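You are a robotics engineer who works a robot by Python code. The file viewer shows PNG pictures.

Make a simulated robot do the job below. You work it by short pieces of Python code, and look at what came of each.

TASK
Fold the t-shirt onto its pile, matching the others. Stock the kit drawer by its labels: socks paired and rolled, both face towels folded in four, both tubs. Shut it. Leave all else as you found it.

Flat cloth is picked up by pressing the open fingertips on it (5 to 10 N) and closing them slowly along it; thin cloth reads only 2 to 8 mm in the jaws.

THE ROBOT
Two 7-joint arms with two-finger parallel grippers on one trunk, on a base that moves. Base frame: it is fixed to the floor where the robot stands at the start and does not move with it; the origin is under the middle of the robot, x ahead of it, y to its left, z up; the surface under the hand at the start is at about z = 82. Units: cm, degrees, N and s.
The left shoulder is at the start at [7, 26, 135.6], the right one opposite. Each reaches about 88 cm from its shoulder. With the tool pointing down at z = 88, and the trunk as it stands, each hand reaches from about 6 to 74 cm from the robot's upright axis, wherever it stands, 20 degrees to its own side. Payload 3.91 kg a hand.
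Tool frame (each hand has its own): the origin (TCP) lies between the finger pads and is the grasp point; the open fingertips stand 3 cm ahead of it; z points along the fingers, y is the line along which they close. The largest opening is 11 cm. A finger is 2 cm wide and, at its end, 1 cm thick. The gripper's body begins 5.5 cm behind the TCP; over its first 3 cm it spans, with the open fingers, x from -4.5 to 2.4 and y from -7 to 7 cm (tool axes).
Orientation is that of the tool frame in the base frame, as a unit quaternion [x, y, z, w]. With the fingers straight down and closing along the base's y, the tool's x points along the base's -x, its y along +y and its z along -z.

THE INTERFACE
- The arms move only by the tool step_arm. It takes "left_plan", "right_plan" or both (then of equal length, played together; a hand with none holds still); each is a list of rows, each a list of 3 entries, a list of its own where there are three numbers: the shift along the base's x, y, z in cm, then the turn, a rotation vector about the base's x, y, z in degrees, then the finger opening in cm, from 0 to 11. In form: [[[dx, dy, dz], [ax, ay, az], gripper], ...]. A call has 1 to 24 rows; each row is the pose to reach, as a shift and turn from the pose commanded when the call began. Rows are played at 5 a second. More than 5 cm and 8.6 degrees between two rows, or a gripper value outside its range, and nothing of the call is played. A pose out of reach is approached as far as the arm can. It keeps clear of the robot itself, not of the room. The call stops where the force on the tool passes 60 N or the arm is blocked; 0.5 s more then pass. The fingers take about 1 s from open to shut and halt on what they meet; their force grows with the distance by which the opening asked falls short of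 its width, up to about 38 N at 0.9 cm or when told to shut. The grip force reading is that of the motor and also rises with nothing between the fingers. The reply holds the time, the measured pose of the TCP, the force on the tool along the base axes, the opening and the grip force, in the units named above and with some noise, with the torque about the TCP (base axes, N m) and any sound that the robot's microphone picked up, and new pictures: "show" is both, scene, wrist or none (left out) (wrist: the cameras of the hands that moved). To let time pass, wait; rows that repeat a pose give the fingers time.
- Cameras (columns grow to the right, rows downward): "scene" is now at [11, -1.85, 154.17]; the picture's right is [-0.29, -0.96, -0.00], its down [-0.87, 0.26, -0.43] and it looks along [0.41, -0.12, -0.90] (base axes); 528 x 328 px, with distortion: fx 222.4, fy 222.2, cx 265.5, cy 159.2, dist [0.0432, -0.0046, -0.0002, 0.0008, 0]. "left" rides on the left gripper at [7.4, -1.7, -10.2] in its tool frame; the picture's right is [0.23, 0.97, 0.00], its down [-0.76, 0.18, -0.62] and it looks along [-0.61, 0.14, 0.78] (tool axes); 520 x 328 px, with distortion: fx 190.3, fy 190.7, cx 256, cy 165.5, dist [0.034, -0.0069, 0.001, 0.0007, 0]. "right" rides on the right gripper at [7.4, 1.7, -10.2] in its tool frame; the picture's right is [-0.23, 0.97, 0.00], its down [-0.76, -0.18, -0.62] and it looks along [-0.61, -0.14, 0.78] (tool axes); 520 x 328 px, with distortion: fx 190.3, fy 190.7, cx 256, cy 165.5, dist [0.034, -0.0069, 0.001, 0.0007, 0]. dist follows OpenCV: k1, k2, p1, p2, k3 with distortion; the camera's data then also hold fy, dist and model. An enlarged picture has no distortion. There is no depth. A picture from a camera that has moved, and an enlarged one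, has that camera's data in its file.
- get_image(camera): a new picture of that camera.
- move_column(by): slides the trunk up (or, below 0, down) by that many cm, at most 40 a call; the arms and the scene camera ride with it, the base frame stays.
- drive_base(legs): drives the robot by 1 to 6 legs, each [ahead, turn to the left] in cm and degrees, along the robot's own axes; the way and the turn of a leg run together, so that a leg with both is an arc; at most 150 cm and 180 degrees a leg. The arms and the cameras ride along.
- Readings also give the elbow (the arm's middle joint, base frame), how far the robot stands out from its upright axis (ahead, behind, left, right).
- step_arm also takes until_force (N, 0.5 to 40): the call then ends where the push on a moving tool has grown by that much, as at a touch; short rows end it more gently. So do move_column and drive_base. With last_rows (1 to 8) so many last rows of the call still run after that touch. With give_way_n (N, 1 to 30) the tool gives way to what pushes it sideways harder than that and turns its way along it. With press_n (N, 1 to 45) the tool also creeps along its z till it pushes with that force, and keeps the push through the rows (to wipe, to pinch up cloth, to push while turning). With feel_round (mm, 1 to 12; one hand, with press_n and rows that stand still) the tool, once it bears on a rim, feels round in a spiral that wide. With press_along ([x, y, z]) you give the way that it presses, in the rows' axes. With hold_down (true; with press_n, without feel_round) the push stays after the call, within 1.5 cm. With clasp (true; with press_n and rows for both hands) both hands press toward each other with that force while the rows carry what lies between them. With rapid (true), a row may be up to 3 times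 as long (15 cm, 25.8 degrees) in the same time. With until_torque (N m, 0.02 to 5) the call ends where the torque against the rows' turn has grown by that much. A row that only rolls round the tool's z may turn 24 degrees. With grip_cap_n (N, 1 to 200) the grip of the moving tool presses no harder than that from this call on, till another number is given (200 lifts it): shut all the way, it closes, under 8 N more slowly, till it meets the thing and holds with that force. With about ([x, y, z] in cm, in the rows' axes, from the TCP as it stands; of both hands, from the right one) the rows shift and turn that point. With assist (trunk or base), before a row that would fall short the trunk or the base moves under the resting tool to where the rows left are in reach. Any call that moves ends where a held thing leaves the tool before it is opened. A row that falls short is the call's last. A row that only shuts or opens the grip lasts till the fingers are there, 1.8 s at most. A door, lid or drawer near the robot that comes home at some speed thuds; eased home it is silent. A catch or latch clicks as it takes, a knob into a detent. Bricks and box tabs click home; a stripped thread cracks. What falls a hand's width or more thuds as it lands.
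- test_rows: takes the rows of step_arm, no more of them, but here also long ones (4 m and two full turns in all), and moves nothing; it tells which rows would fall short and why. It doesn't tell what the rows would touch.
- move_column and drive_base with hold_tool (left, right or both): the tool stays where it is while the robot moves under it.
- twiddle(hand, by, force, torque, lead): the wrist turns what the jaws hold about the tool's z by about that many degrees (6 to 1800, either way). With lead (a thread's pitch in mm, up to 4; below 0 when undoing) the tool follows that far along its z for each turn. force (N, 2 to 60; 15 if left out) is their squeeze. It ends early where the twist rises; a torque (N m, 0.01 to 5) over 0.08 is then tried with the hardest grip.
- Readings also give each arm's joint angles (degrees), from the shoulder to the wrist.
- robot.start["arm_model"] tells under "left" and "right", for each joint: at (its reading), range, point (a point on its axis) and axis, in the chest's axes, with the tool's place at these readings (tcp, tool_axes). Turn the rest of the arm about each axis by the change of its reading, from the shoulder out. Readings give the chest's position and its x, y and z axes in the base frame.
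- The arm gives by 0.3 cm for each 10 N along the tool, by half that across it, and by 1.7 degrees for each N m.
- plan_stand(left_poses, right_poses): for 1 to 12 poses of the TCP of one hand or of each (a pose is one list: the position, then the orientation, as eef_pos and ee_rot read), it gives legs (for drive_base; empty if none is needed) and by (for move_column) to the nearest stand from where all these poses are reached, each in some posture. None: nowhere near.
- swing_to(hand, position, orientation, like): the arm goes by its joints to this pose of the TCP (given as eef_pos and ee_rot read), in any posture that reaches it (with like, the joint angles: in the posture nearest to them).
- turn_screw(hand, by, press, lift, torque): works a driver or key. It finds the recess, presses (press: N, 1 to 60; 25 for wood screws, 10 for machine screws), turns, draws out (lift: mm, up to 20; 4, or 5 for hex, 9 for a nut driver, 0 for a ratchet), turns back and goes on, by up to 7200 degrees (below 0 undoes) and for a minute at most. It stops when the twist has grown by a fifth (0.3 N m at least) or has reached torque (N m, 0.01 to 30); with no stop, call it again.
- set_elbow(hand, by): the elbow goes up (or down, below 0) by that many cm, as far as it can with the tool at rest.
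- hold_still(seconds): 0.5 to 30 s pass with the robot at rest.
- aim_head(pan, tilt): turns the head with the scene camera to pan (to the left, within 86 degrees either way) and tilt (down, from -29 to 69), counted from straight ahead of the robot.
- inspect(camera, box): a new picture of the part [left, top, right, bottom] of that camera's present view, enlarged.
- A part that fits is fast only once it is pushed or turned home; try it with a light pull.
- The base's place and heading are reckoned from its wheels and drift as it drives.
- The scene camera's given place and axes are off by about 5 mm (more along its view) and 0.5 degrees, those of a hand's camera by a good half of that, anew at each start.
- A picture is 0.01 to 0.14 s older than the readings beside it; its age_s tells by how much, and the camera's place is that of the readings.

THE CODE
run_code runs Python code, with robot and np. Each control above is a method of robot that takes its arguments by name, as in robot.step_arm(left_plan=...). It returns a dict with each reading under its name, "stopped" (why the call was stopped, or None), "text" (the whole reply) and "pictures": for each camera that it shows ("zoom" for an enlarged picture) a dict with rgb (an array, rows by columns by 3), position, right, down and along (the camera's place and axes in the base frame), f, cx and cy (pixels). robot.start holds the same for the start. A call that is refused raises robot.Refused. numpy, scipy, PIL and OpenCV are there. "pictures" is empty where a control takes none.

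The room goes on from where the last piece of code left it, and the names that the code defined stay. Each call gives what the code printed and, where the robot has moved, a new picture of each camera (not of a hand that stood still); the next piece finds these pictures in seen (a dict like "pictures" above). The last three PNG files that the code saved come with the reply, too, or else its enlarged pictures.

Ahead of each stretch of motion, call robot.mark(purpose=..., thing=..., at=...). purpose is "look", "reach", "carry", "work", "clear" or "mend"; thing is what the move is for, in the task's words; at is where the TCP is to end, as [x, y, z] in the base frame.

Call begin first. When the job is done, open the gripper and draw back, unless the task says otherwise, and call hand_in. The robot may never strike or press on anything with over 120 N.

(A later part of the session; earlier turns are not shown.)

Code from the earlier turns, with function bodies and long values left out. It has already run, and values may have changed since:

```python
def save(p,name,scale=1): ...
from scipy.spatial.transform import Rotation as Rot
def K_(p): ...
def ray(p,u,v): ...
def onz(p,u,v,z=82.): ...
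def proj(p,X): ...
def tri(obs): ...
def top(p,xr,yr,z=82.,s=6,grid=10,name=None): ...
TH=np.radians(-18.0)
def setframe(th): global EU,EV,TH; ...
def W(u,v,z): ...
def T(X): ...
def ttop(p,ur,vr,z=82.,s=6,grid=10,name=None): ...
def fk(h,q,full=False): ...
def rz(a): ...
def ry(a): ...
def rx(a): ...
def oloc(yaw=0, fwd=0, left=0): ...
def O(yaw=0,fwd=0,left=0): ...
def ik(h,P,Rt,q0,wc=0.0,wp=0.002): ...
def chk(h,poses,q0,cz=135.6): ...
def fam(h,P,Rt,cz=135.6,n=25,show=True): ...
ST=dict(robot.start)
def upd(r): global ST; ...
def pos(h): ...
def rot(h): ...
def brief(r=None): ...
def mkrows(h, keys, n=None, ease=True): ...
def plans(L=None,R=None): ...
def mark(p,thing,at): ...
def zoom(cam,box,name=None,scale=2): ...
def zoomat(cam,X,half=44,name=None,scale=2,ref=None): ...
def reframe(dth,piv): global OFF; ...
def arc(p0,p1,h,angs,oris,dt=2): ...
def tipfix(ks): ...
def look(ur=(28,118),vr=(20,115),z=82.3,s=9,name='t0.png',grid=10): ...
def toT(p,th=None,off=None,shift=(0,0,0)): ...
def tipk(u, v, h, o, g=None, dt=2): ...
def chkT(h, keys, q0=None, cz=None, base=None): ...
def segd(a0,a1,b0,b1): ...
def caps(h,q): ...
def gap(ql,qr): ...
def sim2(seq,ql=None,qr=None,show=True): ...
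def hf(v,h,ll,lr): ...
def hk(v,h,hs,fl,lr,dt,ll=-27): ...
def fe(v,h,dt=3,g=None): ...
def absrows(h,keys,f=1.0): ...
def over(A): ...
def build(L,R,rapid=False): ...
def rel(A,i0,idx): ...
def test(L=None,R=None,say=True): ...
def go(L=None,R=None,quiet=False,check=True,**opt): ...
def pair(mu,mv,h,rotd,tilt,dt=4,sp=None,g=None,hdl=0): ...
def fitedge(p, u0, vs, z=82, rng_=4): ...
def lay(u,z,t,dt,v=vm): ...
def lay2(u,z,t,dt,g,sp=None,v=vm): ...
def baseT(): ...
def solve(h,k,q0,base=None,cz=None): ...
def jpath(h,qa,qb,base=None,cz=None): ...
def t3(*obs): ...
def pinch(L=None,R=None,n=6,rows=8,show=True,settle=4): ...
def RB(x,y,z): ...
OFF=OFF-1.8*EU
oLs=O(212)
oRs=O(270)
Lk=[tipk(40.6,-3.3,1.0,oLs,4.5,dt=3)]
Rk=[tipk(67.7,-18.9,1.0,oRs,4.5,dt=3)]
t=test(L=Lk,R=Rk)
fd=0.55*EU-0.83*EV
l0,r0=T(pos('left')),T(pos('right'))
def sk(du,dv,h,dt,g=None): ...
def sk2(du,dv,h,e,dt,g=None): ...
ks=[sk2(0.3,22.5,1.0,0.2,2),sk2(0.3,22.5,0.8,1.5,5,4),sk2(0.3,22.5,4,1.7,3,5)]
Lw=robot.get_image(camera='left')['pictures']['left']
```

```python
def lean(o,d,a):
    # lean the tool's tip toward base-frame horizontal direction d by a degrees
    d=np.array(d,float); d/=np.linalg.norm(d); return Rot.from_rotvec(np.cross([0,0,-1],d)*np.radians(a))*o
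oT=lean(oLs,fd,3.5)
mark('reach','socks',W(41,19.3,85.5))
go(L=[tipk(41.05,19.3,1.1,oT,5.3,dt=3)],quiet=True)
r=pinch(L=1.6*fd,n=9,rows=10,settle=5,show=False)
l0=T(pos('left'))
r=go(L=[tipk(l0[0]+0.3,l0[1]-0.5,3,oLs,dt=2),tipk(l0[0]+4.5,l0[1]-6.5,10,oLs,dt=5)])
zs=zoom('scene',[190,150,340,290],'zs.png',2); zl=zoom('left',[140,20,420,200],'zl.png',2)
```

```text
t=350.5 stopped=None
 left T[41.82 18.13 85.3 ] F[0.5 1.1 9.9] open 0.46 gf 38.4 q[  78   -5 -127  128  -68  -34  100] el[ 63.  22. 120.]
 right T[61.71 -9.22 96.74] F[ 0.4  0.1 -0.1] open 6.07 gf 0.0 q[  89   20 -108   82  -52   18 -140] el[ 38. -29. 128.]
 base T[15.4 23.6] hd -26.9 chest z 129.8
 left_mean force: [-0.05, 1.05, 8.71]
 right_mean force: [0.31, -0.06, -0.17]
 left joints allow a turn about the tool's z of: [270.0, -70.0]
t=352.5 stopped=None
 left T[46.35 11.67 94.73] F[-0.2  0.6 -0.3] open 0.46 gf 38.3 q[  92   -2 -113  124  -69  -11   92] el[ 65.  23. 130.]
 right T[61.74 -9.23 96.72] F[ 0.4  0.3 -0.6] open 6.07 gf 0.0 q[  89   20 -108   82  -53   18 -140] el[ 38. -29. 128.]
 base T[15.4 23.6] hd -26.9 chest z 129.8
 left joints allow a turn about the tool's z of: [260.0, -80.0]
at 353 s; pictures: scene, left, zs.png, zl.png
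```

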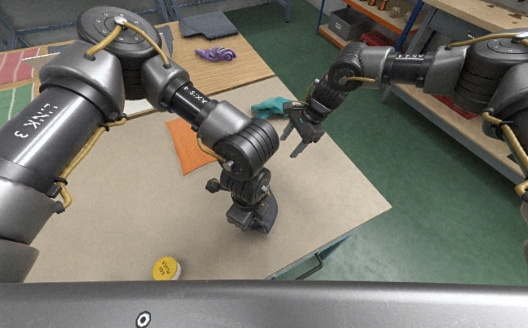

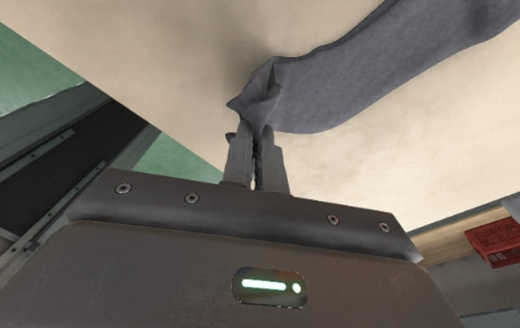

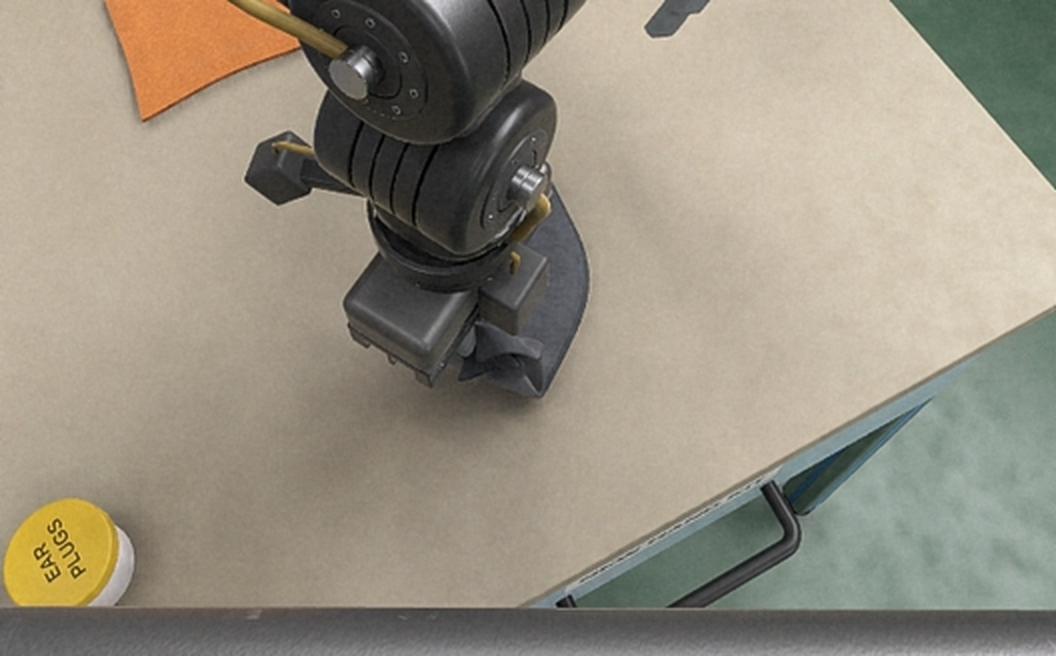

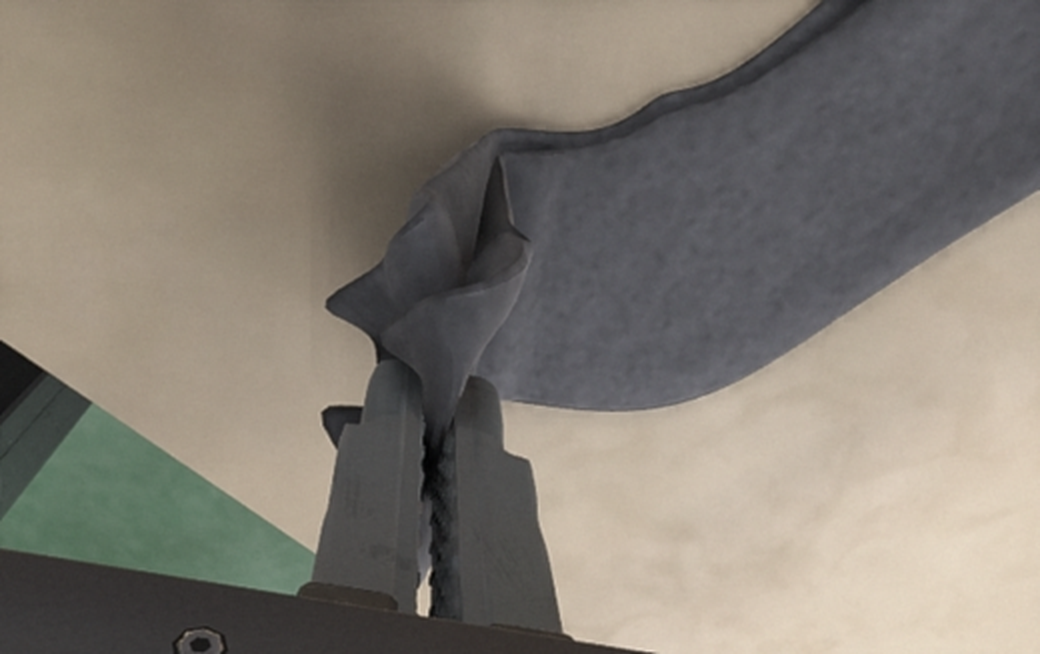

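```python
def OH(az,roll,pitch=0):
    # level tool pointing at azimuth az (table frame), tip dipped by pitch; roll about its own z; roll 0: camera on top, closing level
    z=np.array([np.cos(np.radians(az))*np.cos(np.radians(pitch)),np.sin(np.radians(az))*np.cos(np.radians(pitch)),-np.sin(np.radians(pitch))])
    x=np.array([0,0,1.])-z[2]*z; x/=np.linalg.norm(x); y=np.cross(z,x)
    return rz(np.degrees(TH))*Rot.from_matrix(np.c_[x,y,z])*rz(roll)
def hk_(u,v,z,o,g=None,dt=2,past=0):
    # fingertips 'past' cm beyond the point (u,v,z) along the tool
    return (W(u,v,z)+(past-3)*o.apply([0,0,1]),o,g,dt)
q=np.array(ST['right_joint angles'])
for k in [hk_(50,6.3,96,OH(45,0,10),past=-8),hk_(50,6.3,95.5,OH(45,-20),past=.7),hk_(53,5,95.5,OH(54,70),past=.7),hk_(55,4,95.5,OH(60,170),past=.7),hk_(57,3,95.5,OH(63,280),past=.7)]:
    q,e,ea=solve('right',k,q); print('R',np.round(q),round(e,2),round(ea,2))
q=np.array(ST['left_joint angles'])
for k in [tipk(50,6.3,16,O(224)),tipk(52,18,22,O(170,0,-30)),hk_(57,3,95.5,OH(243,0,20),past=-10),hk_(57,3,95.5,OH(243,0),past=-1.5),hk_(57,3,95.5,OH(243,-120),past=-1.5),hk_(57,3,95.5,OH(243,-240),past=-1.5)]:
    q,e,ea=solve('left',k,q); print('L',np.round(q),round(e,2),round(ea,2))
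```

```text
R [  42.   57.  -99.  128.   13.    0. -140.] 0.0 0.02
R [  40.   41. -100.  114.   23.    6. -162.] 0.0 0.01
R [ 39.  39. -86. 105.   4.  18. -67.] 0.0 0.01
R [ 35.  35. -69.  98. -16.  26.  29.] 0.0 0.01
R [ 29.  28. -48.  89. -42.  28. 129.] 0.0 0.02
L [ 103.   -3. -111.  114.  -65.    4.   96.] 0.0 0.01
L [ 125.   22. -147.  144.  -13.  -21.   20.] 1.98 4.86
L [  88.   45. -134.  107.   14.   24. -116.] 0.0 0.02
L [  62.   36. -116.   92.   26.   34. -119.] 0.0 0.01
L [ 50.  38. -92.  92.   2.  36. -10.] 0.0 0.01
L [ 38.  37. -68.  92. -21.  35.  99.] 0.0 0.02
at 353 s; pictures: none, as the robot has not moved
```

```python
mark('work','socks',W(50,6.3,95.5))
r=go(L=[tipk(48.5,8.5,14,O(218),dt=5),tipk(50,6.3,16.5,O(224),dt=6)],
     R=[hk_(50,-3,97,OH(70,0,38),6,dt=6,past=-3),hk_(50,6.3,95.5,OH(45,-10,5),6,dt=7,past=-7)])
zr=zoom('right',[100,0,420,200],'zr.png',2); zs=zoom('scene',[200,130,380,260],'zs.png',2)
```

```text
t=355.9 stopped=None
 left T[ 49.99   6.32 101.46] F[-0.2  0.6 -0.4] open 0.46 gf 37.8 q[ 101   -2 -107  114  -70    3   96] el[ 65.  23. 136.]
 right T[42.98 -0.8  96.31] F[ 0.4  0.2 -0.1] open 6.07 gf 0.1 q[  36   54  -95  122   16    7 -153] el[ 10. -35. 110.]
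 base T[15.4 23.6] hd -26.9 chest z 129.9
 left joints allow a turn about the tool's z of: [270.0, -70.0]
 right joints allow a turn about the tool's z of: [320.0, -20.0]
at 356 s; pictures: scene, right, left, zr.png, zs.png
```

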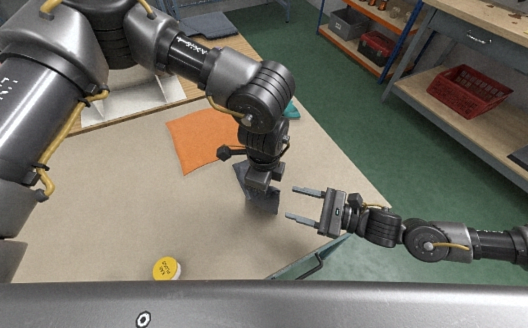

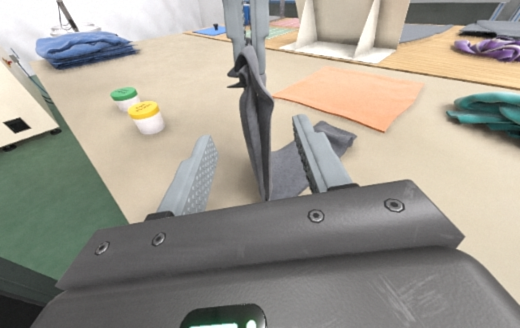

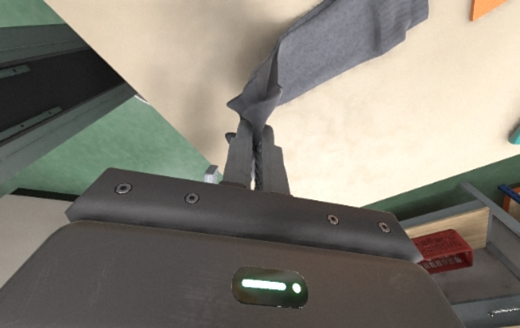

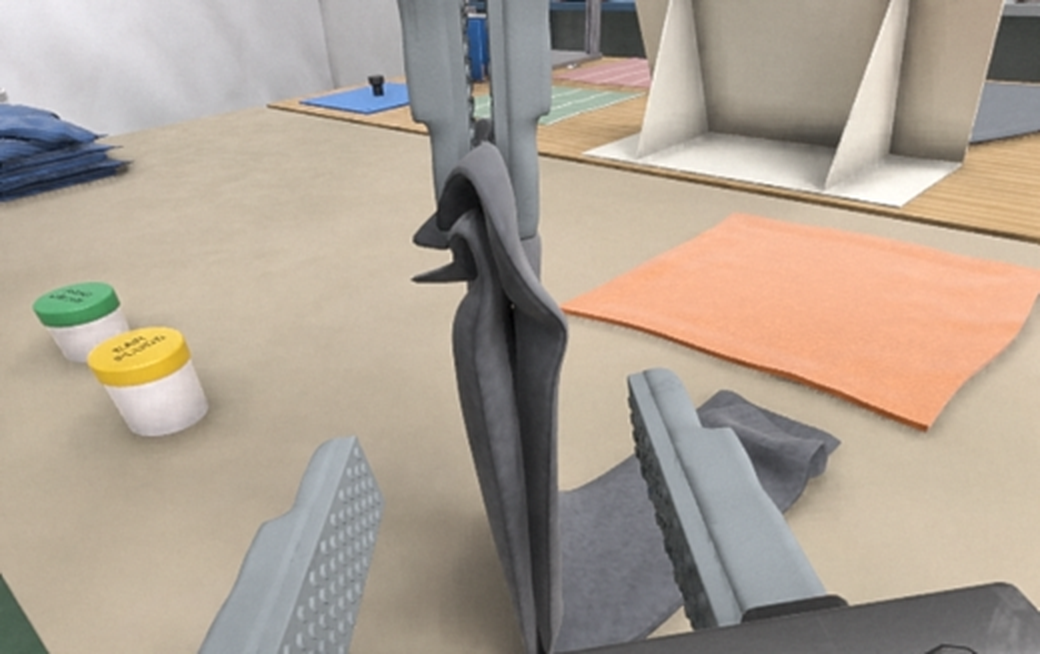

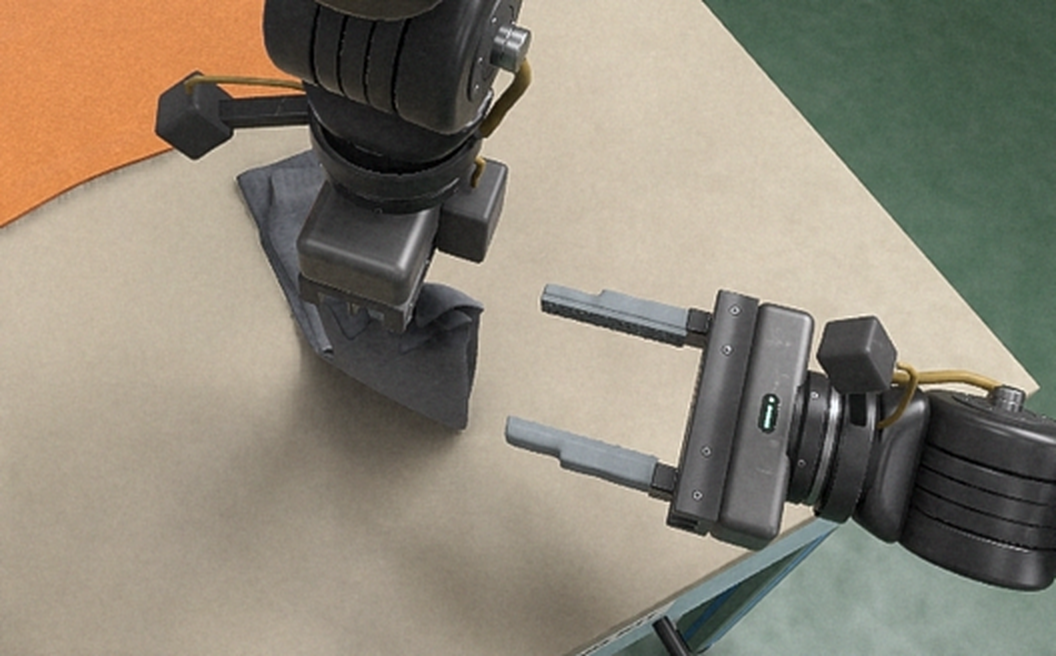

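```python
oc=OH(45,-22,0)
go(R=[hk_(50,6.3,96.1,OH(45,-15,2),4.5,dt=4,past=1.5)],quiet=True)
go(R=[hk_(50,6.3,96.1,oc,0,dt=5,past=1.5),(None,None,0,2)])
r=go(L=[tipk(50,6.3,16.7,O(224),3,dt=3),tipk(50.5,8,21,O(220),3.5,dt=3),hk_(56,17,104,OH(243,-35,55),4.5,dt=6),hk_(57,3,97,OH(243,0,20),6,dt=6,past=-13)])
zs=zoom('scene',[180,130,380,270],'zs.png',2); zl=zoom('left',[120,20,400,200],'zl.png',2)
```

```text
t=358.6 stopped=None
 left T[ 49.91   6.41 101.41] F[-1.9  4.5 -1.4] open 0.47 gf 37.6 q[ 101   -2 -107  114  -70    4   96] el[ 65.  23. 136.]
 right T[49.01  5.14 96.12] F[ 1.9 -3.8  1. ] open 0.42 gf 38.3 q[  36   40  -93  115   18    4 -165] el[ 16. -31. 105.]
 base T[15.4 23.6] hd -26.9 chest z 129.9
 left_mean force: [-2.0, 4.49, -1.43]
 right_mean force: [1.86, -3.66, 1.09]
 right joints allow a turn about the tool's z of: [340.0, -10.0]
t=369.2 stopped=None
 left T[ 63.94  16.23 102.54] F[ 0.2  0.4 -0.2] open 5.96 gf 0.0 q[  70   56  -97  109  -17   28 -124] el[ 67.  60. 122.]
 right T[48.96  5.24 96.07] F[ 0.2 -0.4 -0.2] open 0.40 gf 37.8 q[  36   40  -93  115   18    4 -165] el[ 16. -31. 104.]
 base T[15.4 23.6] hd -26.9 chest z 129.8
 left joints allow a turn about the tool's z of: [50.0, -300.0]
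at 369 s; pictures: scene, right, left, zs.png, zl.png
```

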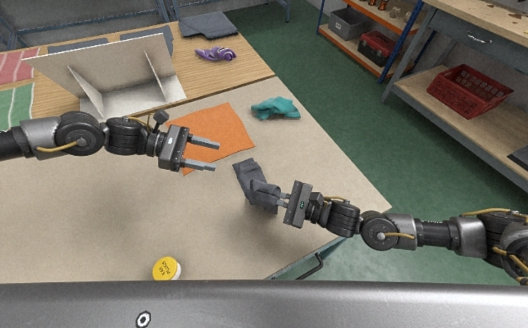

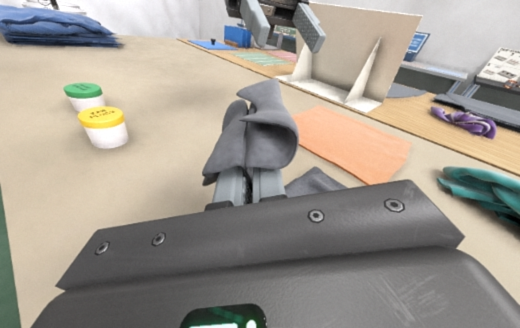

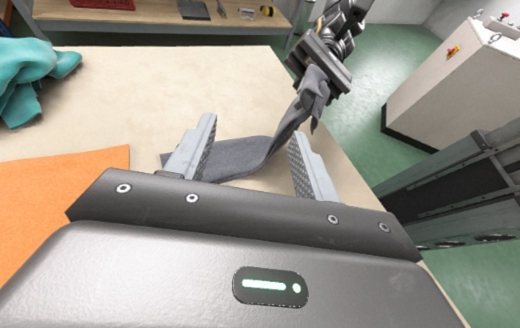

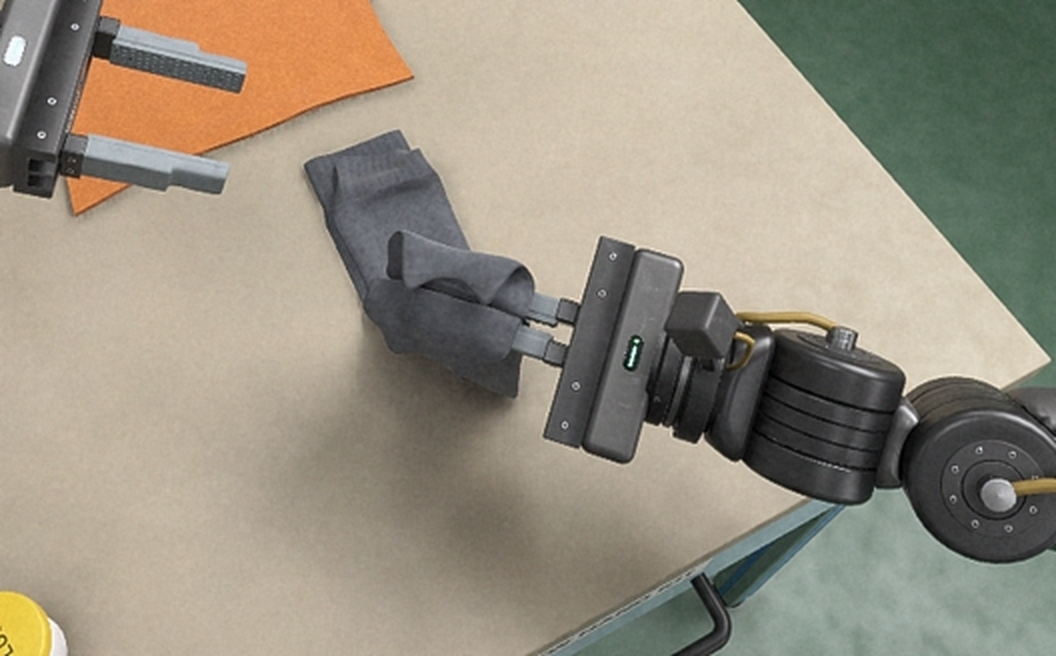

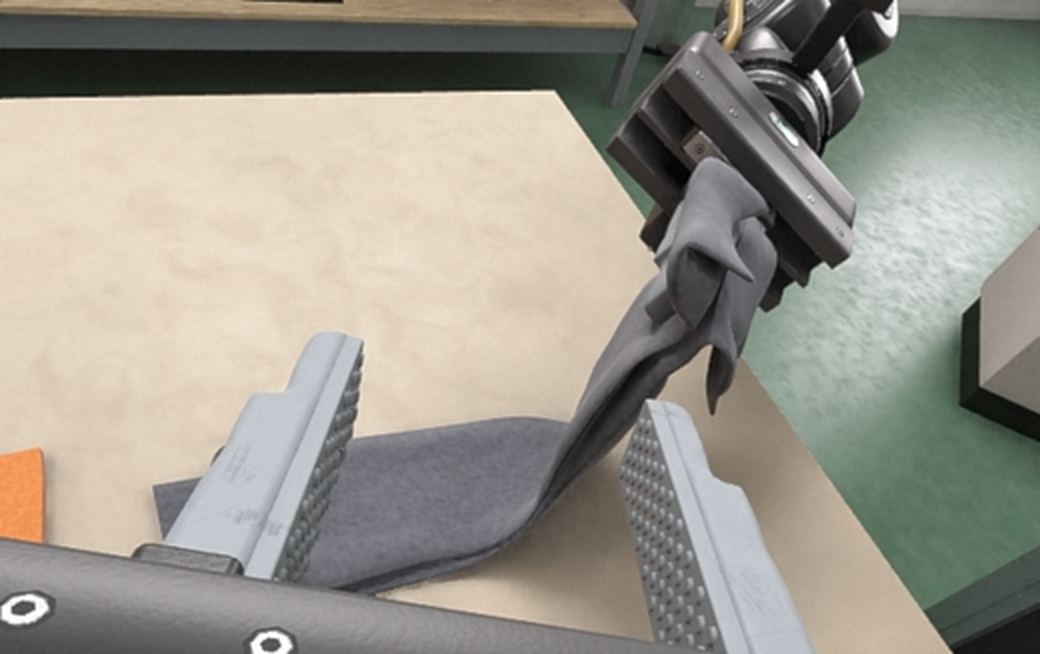

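```python
def wind(h,c0,c1,az0,az1,r0,r1,p0,p1,past,n=6,dt=6):
    ks=[]
    for i in range(1,n+1):
        s=i/n; c=np.array(c0)*(1-s)+np.array(c1)*s
        ks.append(hk_(*c,OH(az0+(az1-az0)*s,r0+(r1-r0)*s,p0+(p1-p0)*s),None,dt,past))
    return ks
r=go(R=wind('right',(50,6.3,96.1),(54.5,4,96),45,58,-22,170,0,-5,1.5,n=4,dt=6))
zs=zoom('scene',[180,130,380,270],'zs.png',2); zl=zoom('left',[120,20,400,200],'zl.png',2)
```

```text
Traceback (most recent call last):
  File "code80", line 8, in <module>
    r=go(R=wind('right',(50,6.3,96.1),(54.5,4,96),45,58,-22,170,0,-5,1.5,n=4,dt=6))
  File "code38", line 30, in go
    if 'every row is in reach' not in t: raise RuntimeError(t)
                                         ^^^^^^^^^^^^^^^^^^^^^
RuntimeError: right hand would fall short: row 23, 24 (row 23: joint 3, 7 at its end (1 is at the shoulder); short by 0.0 cm and 146.0 degrees; another posture of the arm reaches the last pose; with assist the robot looks for a place from which the rows are in reach)
at 369 s; pictures: scene
```

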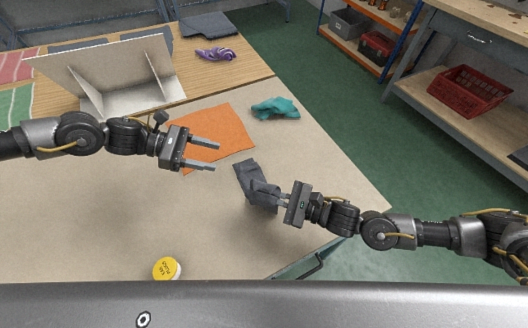

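```python
def rel(A,i0,idx):
    out={}; idx=list(idx)
    for h,a in A.items():
        prev=np.zeros(3); rv={}
        for i in range(i0+1,max(idx)+1):
            v=(a[i][1]*a[i0][1].inv()).as_rotvec(degrees=True); n=np.linalg.norm(v)
            if n>1e-6: v=min([v*(n+360*k)/n for k in (-1,0,1)],key=lambda c:np.linalg.norm(c-prev))
            rv[i]=prev=v
        out[h+'_plan']=[[(a[i][0]-a[i0][0]).tolist(),rv[i].tolist(),a[i][2]] for i in idx]
    return out
r=go(R=wind('right',(50,6.3,96.1),(54.5,4,96),45,58,-22,166,0,-5,1.5,n=4,dt=6))
zs=zoom('scene',[180,130,380,270],'zs.png',2); zl=zoom('left',[120,20,400,200],'zl.png',2)
```

```text
t=374.4 stopped=None
 left T[ 63.89  16.25 102.55] F[ 0.1  0.2 -0.1] open 5.96 gf 0.0 q[  70   56  -97  109  -17   28 -124] el[ 67.  60. 122.]
 right T[53.71  2.69 95.84] F[ 0.2  0.6 -0.2] open 0.40 gf 38.4 q[ 31  34 -69  98 -11  28  24] el[ 18. -28. 102.]
 base T[15.4 23.6] hd -26.9 chest z 129.8
 right joints allow a turn about the tool's z of: [160.0, -210.0]
at 375 s; pictures: scene, right, zs.png, zl.png
```

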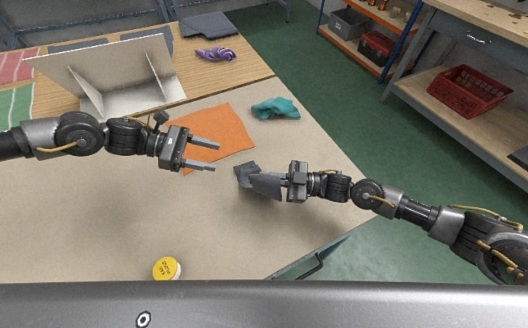

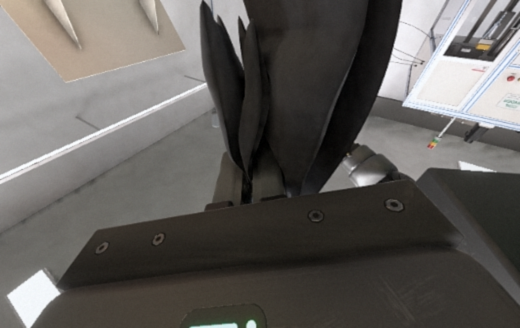

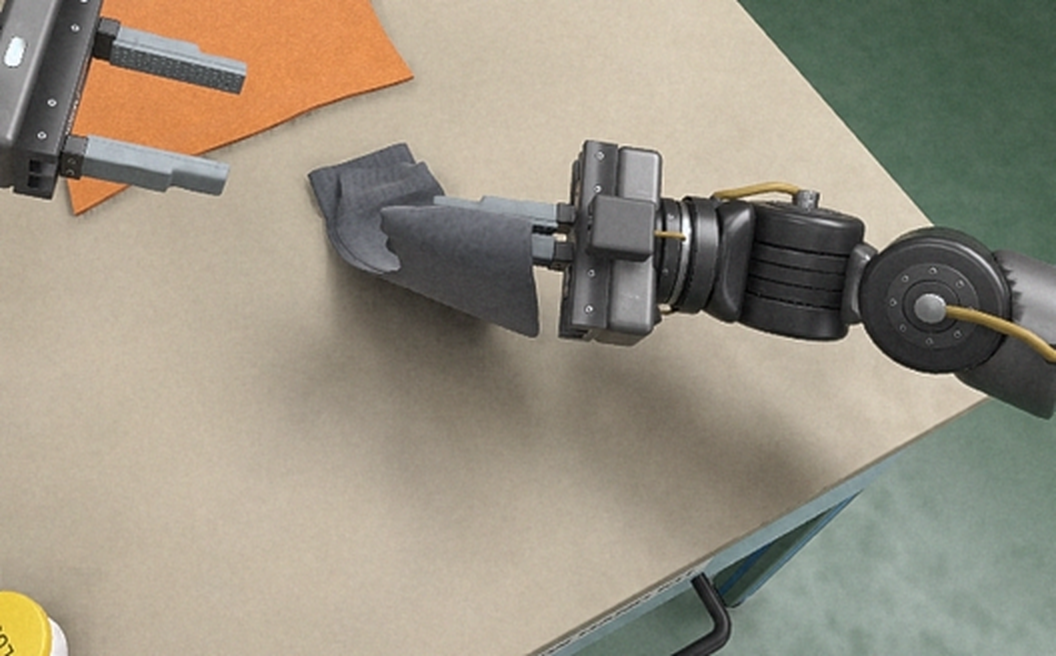

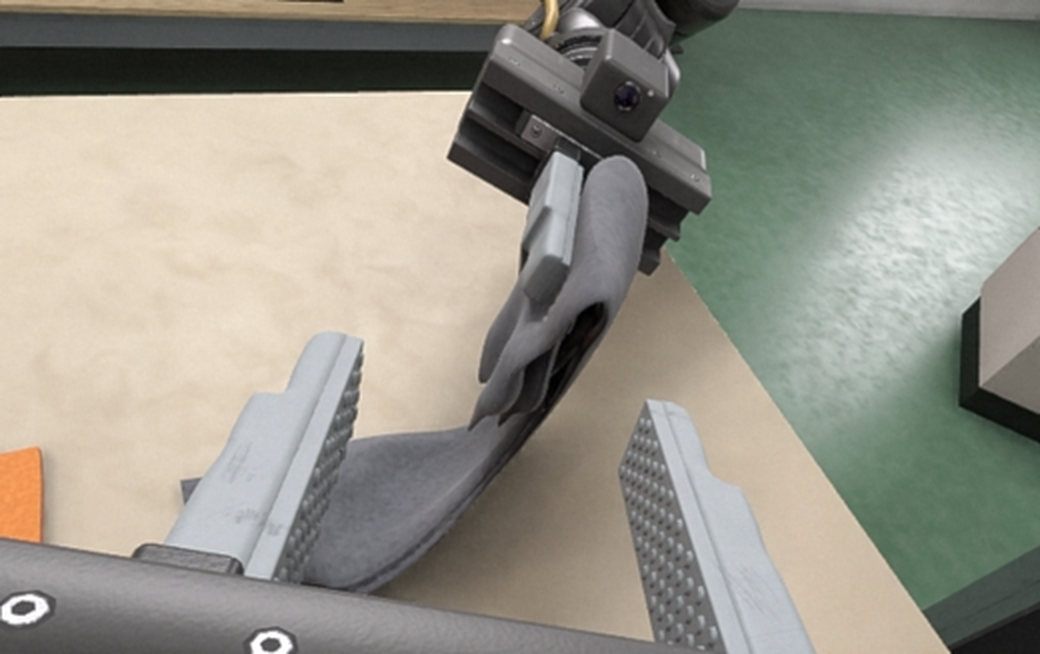

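```python
r=go(R=wind('right',(54.5,4,96),(57.5,3,96),58,68,166,314,-5,-5,1.5,n=4,dt=5))
zs=zoom('scene',[180,130,380,270],'zs.png',2); zl=zoom('left',[120,20,400,200],'zl.png',2); zr=zoom('right',[120,20,400,200],'zr.png',2)
```

```text
t=379.4 stopped=None
 left T[ 63.89  16.26 102.55] F[ 0.2  0.  -0.2] open 5.96 gf 0.0 q[  70   56  -97  109  -17   28 -124] el[ 67.  60. 122.]
 right T[56.9   1.68 95.89] F[-0.5  0.4 -0.5] open 0.40 gf 37.6 q[ 31  23 -45  81 -51  36 157] el[ 23. -23. 100.]
 base T[15.4 23.6] hd -26.9 chest z 129.8
 right joints allow a turn about the tool's z of: [30.0, -360.0]
at 380 s; pictures: scene, right, zs.png, zl.png, zr.png
```

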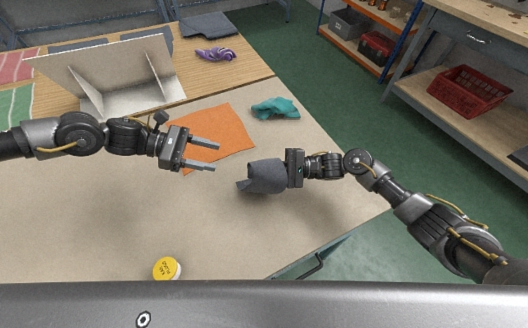

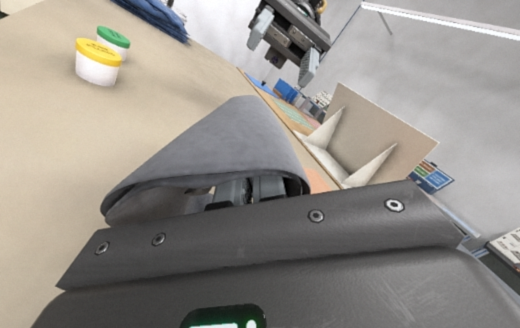

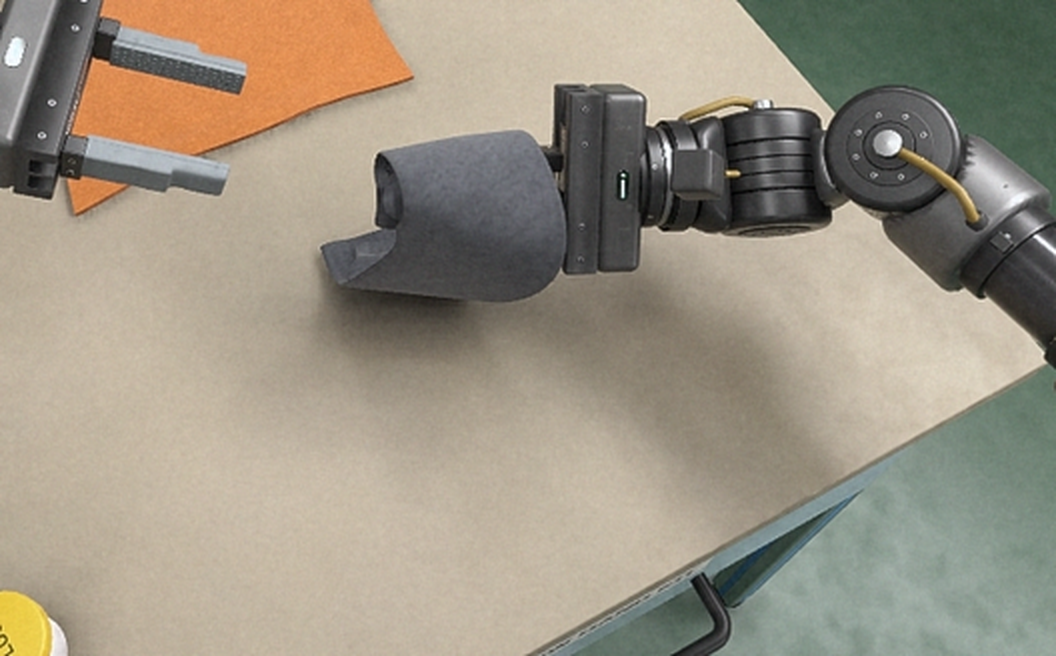

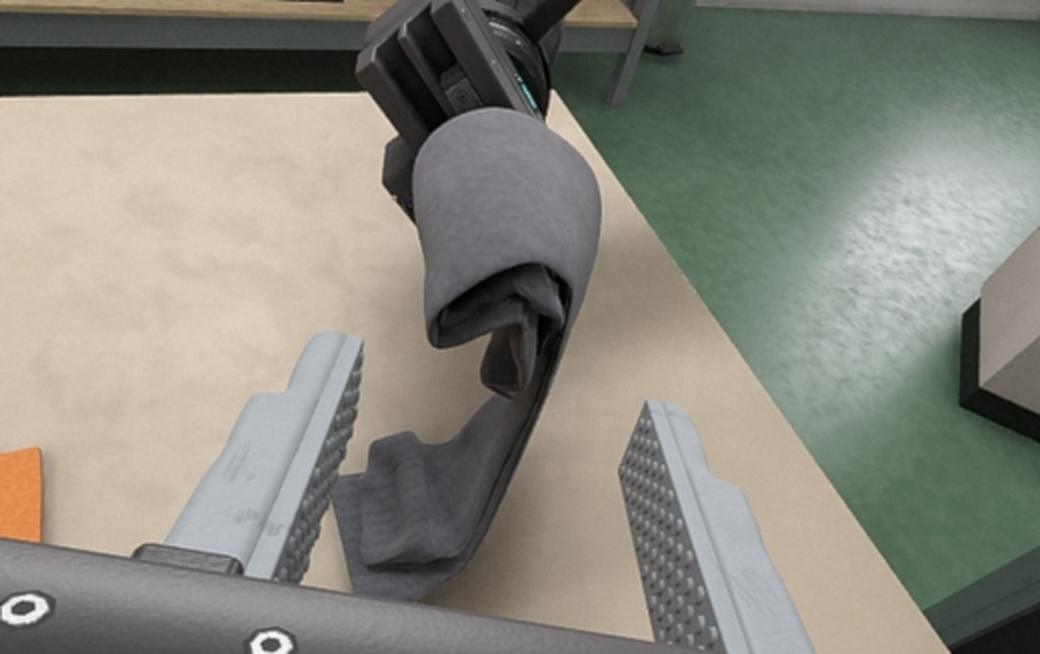

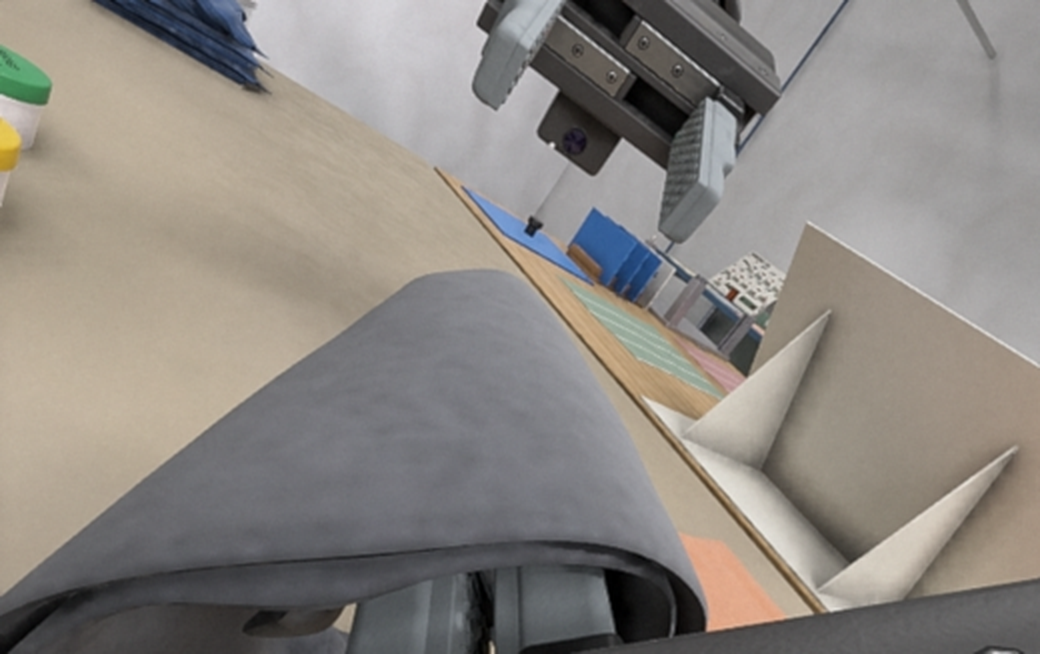

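```python
t3((zs,377/2,155/2),(zl,432/2,340/2))
t3((zs,398/2,228/2),(zl,565/2,290/2))
ax=rot('right').apply([0,0,1]); tipR=pos('right')+3*ax; print('tip',T(tipR),T(ax+OFF))
for p,uv in [(zs,(377,155)),(zs,(376,190)),(zs,(398,228)),(zs,(560,250)),(zs,(520,132)),(zs,(510,300))]:
    for z in (96,98):
        X=onz(p,uv[0]/2,uv[1]/2,z); d=X-tipR; print(uv,z,'axial %.1f lateral %.1f'%(d@ax,d@np.cross([0,0,1],ax)),end=' | ')
    print()
# end plane 2.5 beyond the tips, seen from the left camera
def onplane(p,u,v,X0,n):
    w=ray(p,u,v); return p['position']+w*((X0-p['position'])@n)/(w@n)
for uv in [(430,335),(460,285),(545,262),(572,295),(560,335),(510,395),(485,375)]:
    d=onplane(zl,uv[0]/2,uv[1]/2,tipR+2.5*ax,ax)-tipR; print(uv,'lat %.1f up %.1f'%(d@np.cross([0,0,1],ax),d[2]))
```

```text
[60.99  6.37 96.32] [0.27 0.27]
[55.87  6.81 97.2 ] [0.59 0.59]
tip [58.    4.45 96.16] [0.37 0.93 0.09]
(377, 155) 96 axial 2.7 lateral -2.6 | (377, 155) 98 axial 2.8 lateral -1.2 | 
(376, 190) 96 axial 2.9 lateral -0.0 | (376, 190) 98 axial 3.0 lateral 1.2 | 
(398, 228) 96 axial 1.7 lateral 2.7 | (398, 228) 98 axial 1.9 lateral 3.9 | 
(560, 250) 96 axial -7.5 lateral 5.0 | (560, 250) 98 axial -7.0 lateral 6.1 | 
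(520, 132) 96 axial -6.2 lateral -3.5 | (520, 132) 98 axial -5.8 lateral -2.1 | 
(510, 300) 96 axial -4.3 lateral 7.9 | (510, 300) 98 axial -3.9 lateral 8.9 | 
(430, 335) lat -1.9 up -0.2
(460, 285) lat -1.2 up 1.9
(545, 262) lat 1.2 up 3.1
(572, 295) lat 2.3 up 2.1
(560, 335) lat 2.4 up 0.5
(510, 395) lat 1.3 up -2.4
(485, 375) lat 0.2 up -1.6
at 380 s; pictures: none, as the robot has not moved
```

```python
c=T(tipR)+np.array([0,0,0.2]); 
def lk(past,roll,g,dt,c=c,az=248,p=5): return hk_(*c,OH(az,roll,p),g,dt,past)
r=go(L=[lk(-7,15,10,5,p=10),lk(-0.4,25,10,5),lk(-0.4,42,0,7),(None,None,0,2)])
zs=zoom('scene',[180,130,380,270],'zs.png',2); zl=zoom('left',[120,20,400,200],'zl.png',2)
```

```text
t=387.3 stopped=None
 left T[59.42  7.82 96.64] F[ 3.3  5.  -0.2] open 0.92 gf 37.5 q[  55   42  -99  100    6   25 -169] el[ 66.  53. 112.]
 right T[56.84  1.37 95.92] F[-3.8 -4.   0.1] open 0.40 gf 38.2 q[ 31  23 -45  81 -51  36 156] el[ 23. -24. 100.]
 base T[15.4 23.6] hd -26.9 chest z 129.8
 left_mean force: [4.25, 5.43, -0.02]
 right_mean force: [-4.6, -4.54, 0.15]
 left joints allow a turn about the tool's z of: [10.0, -360.0]
at 388 s; pictures: scene, left, zs.png, zl.png
```

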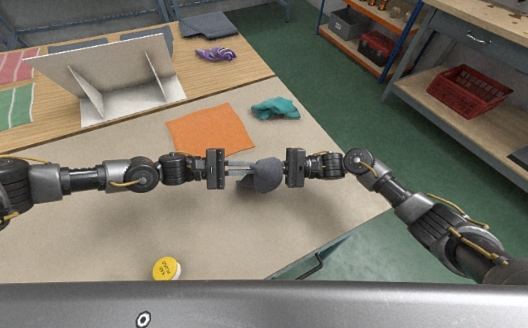

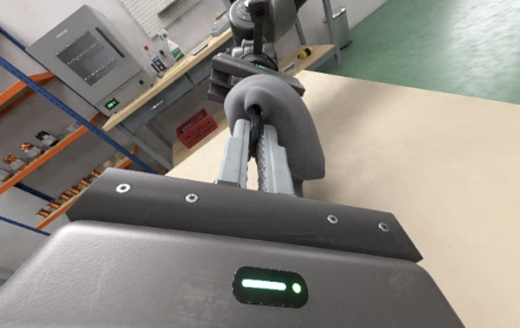

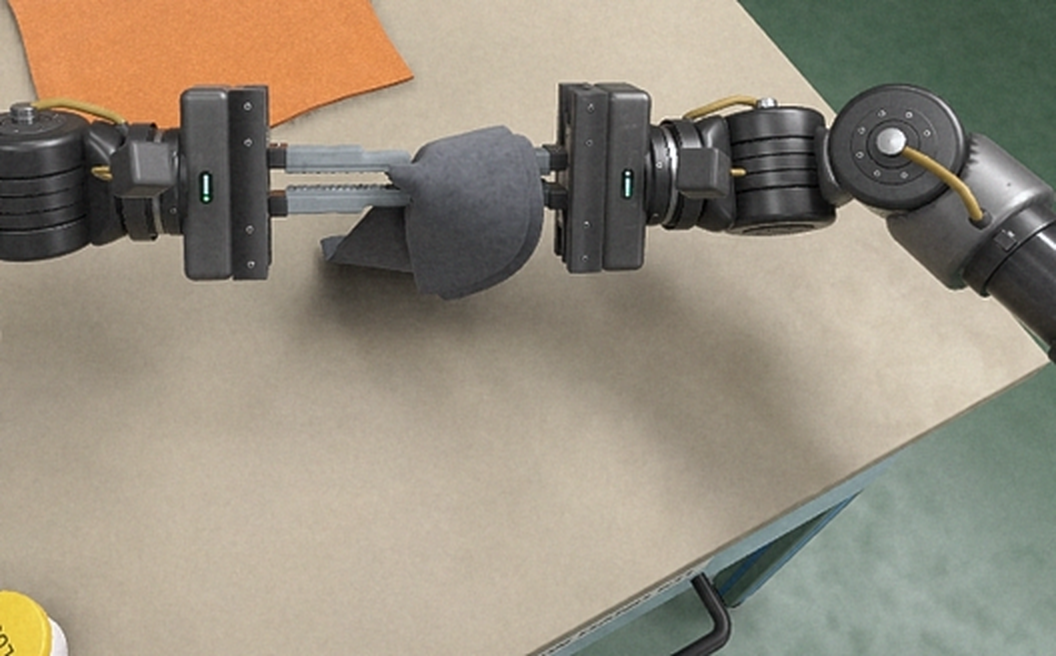

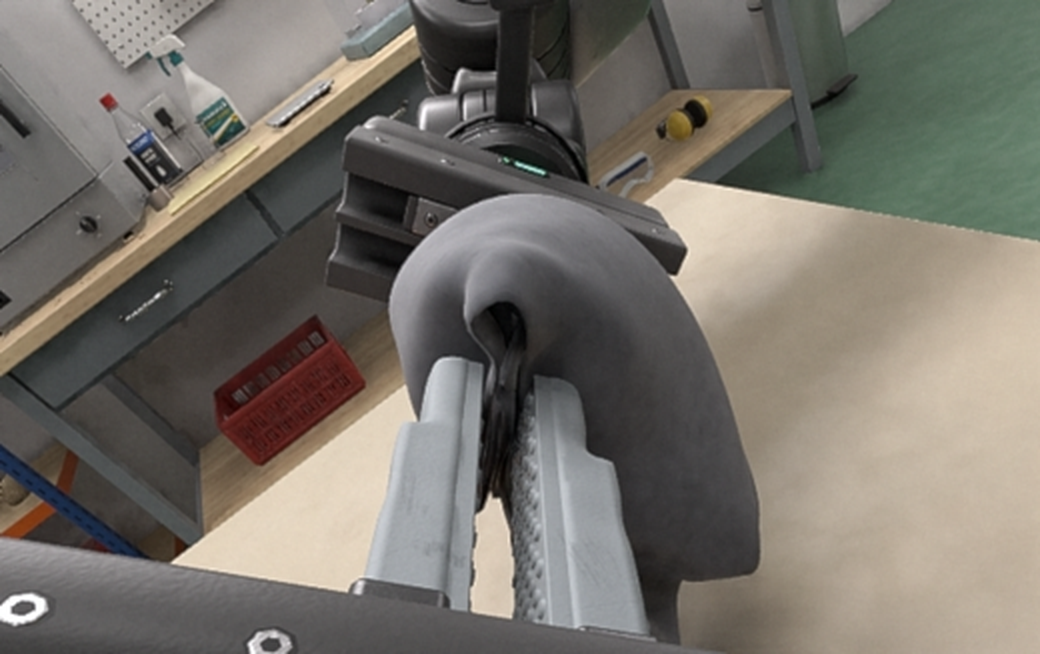

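```python
pr=pos('right')
go(R=[(pr-0.3*ax,None,1.3,3),(pr-3.8*ax,None,1.3,4),(pr-3.85*ax,None,0,3),(None,None,0,1)])
zs=zoom('scene',[200,140,340,230],'zs.png',2); zl=zoom('left',[120,20,400,200],'zl.png',1.5); zr=zoom('right',[100,40,420,240],'zr.png',1.5)
```

```text
t=390.7 stopped=None
 left T[59.25  7.59 96.7 ] F[-0.3  0.5  0. ] open 0.86 gf 34.9 q[  56   42 -100  100    8   25 -168] el[ 66.  53. 112.]
 right T[55.48 -1.89 95.53] F[ 0.1  0.5 -0.1] open 0.36 gf 38.0 q[ 32  27 -46  80 -51  40 156] el[ 21. -26. 101.]
 base T[15.4 23.6] hd -26.9 chest z 129.8
 right joints allow a turn about the tool's z of: [30.0, -360.0]
at 391 s; pictures: scene, right, zs.png, zl.png, zr.png
```

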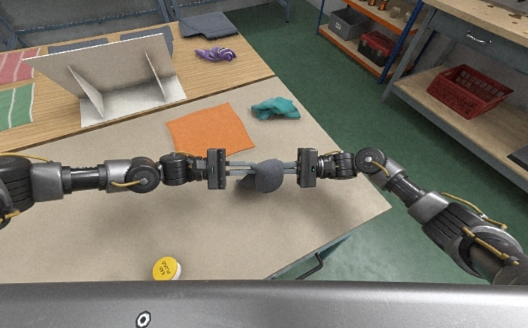

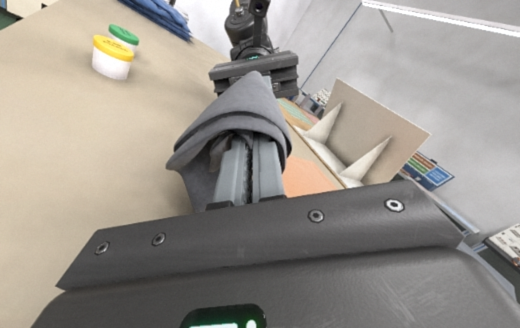

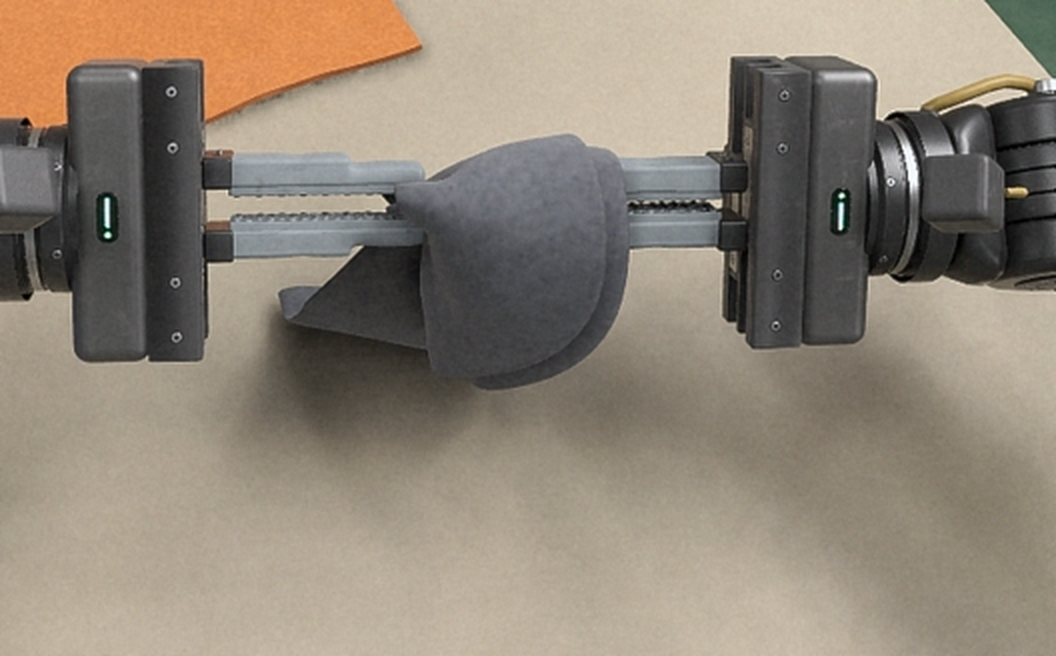

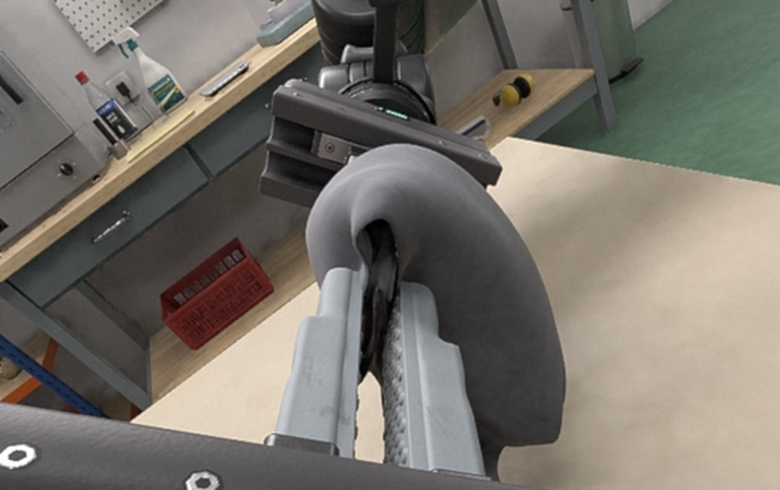

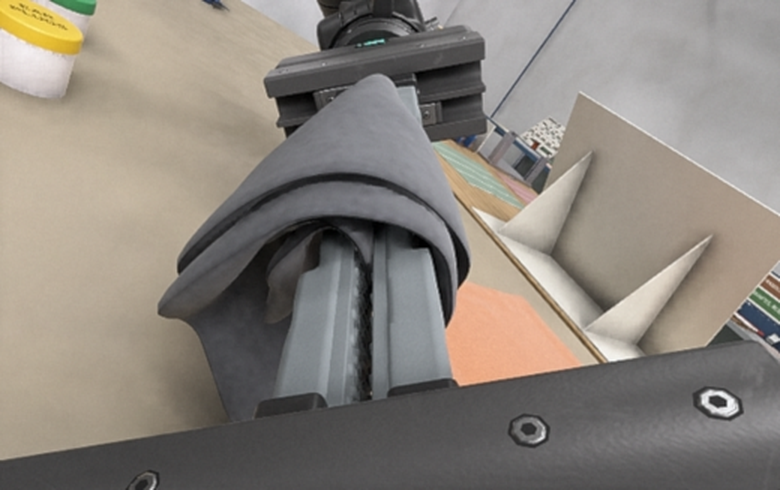

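```python
r=go(L=[lk(-0.6,38,7,4),lk(-0.3,25,10,3),lk(2.6,25,10,4),lk(2.5,42,0,7),(None,None,0,2)])
pr=pos('right')
r=go(R=[(pr-0.3*ax,None,1.3,3),(pr-7*ax,None,1.3,5)])
zs=zoom('scene',[200,140,340,230],'zs.png',2); zl=zoom('left',[120,20,400,200],'zl.png',1.5); zr=zoom('right',[100,20,420,220],'zr.png',1.5)
```

```text
t=395.2 stopped=None
 left T[58.14  5.   96.3 ] F[-1.6  2.7 -0.2] open 1.27 gf 36.6 q[  56   38 -100   99    7   22 -169] el[ 66.  50. 112.]
 right T[55.55 -1.97 95.64] F[ 1.2 -2.3  1.2] open 0.36 gf 37.6 q[ 32  27 -46  80 -51  40 157] el[ 21. -26. 101.]
 base T[15.4 23.6] hd -26.9 chest z 129.8
 left_mean force: [-1.62, 2.69, -0.08]
 right_mean force: [1.21, -2.21, 1.24]
 left joints allow a turn about the tool's z of: [10.0, -360.0]
t=397.5 stopped=None
 left T[58.25  4.95 96.37] F[0.2 0.8 0. ] open 1.25 gf 34.7 q[  56   38 -100   99    7   22 -169] el[ 66.  51. 112.]
 right T[52.89 -8.42 94.96] F[-0.3  0.2 -0.2] open 1.34 gf 0.1 q[ 33  33 -47  76 -55  49 152] el[ 19. -29. 104.]
 base T[15.4 23.6] hd -26.9 chest z 129.8
 right joints allow a turn about the tool's z of: [30.0, -360.0]
at 398 s; pictures: scene, right, left, zs.png, zl.png, zr.png
```

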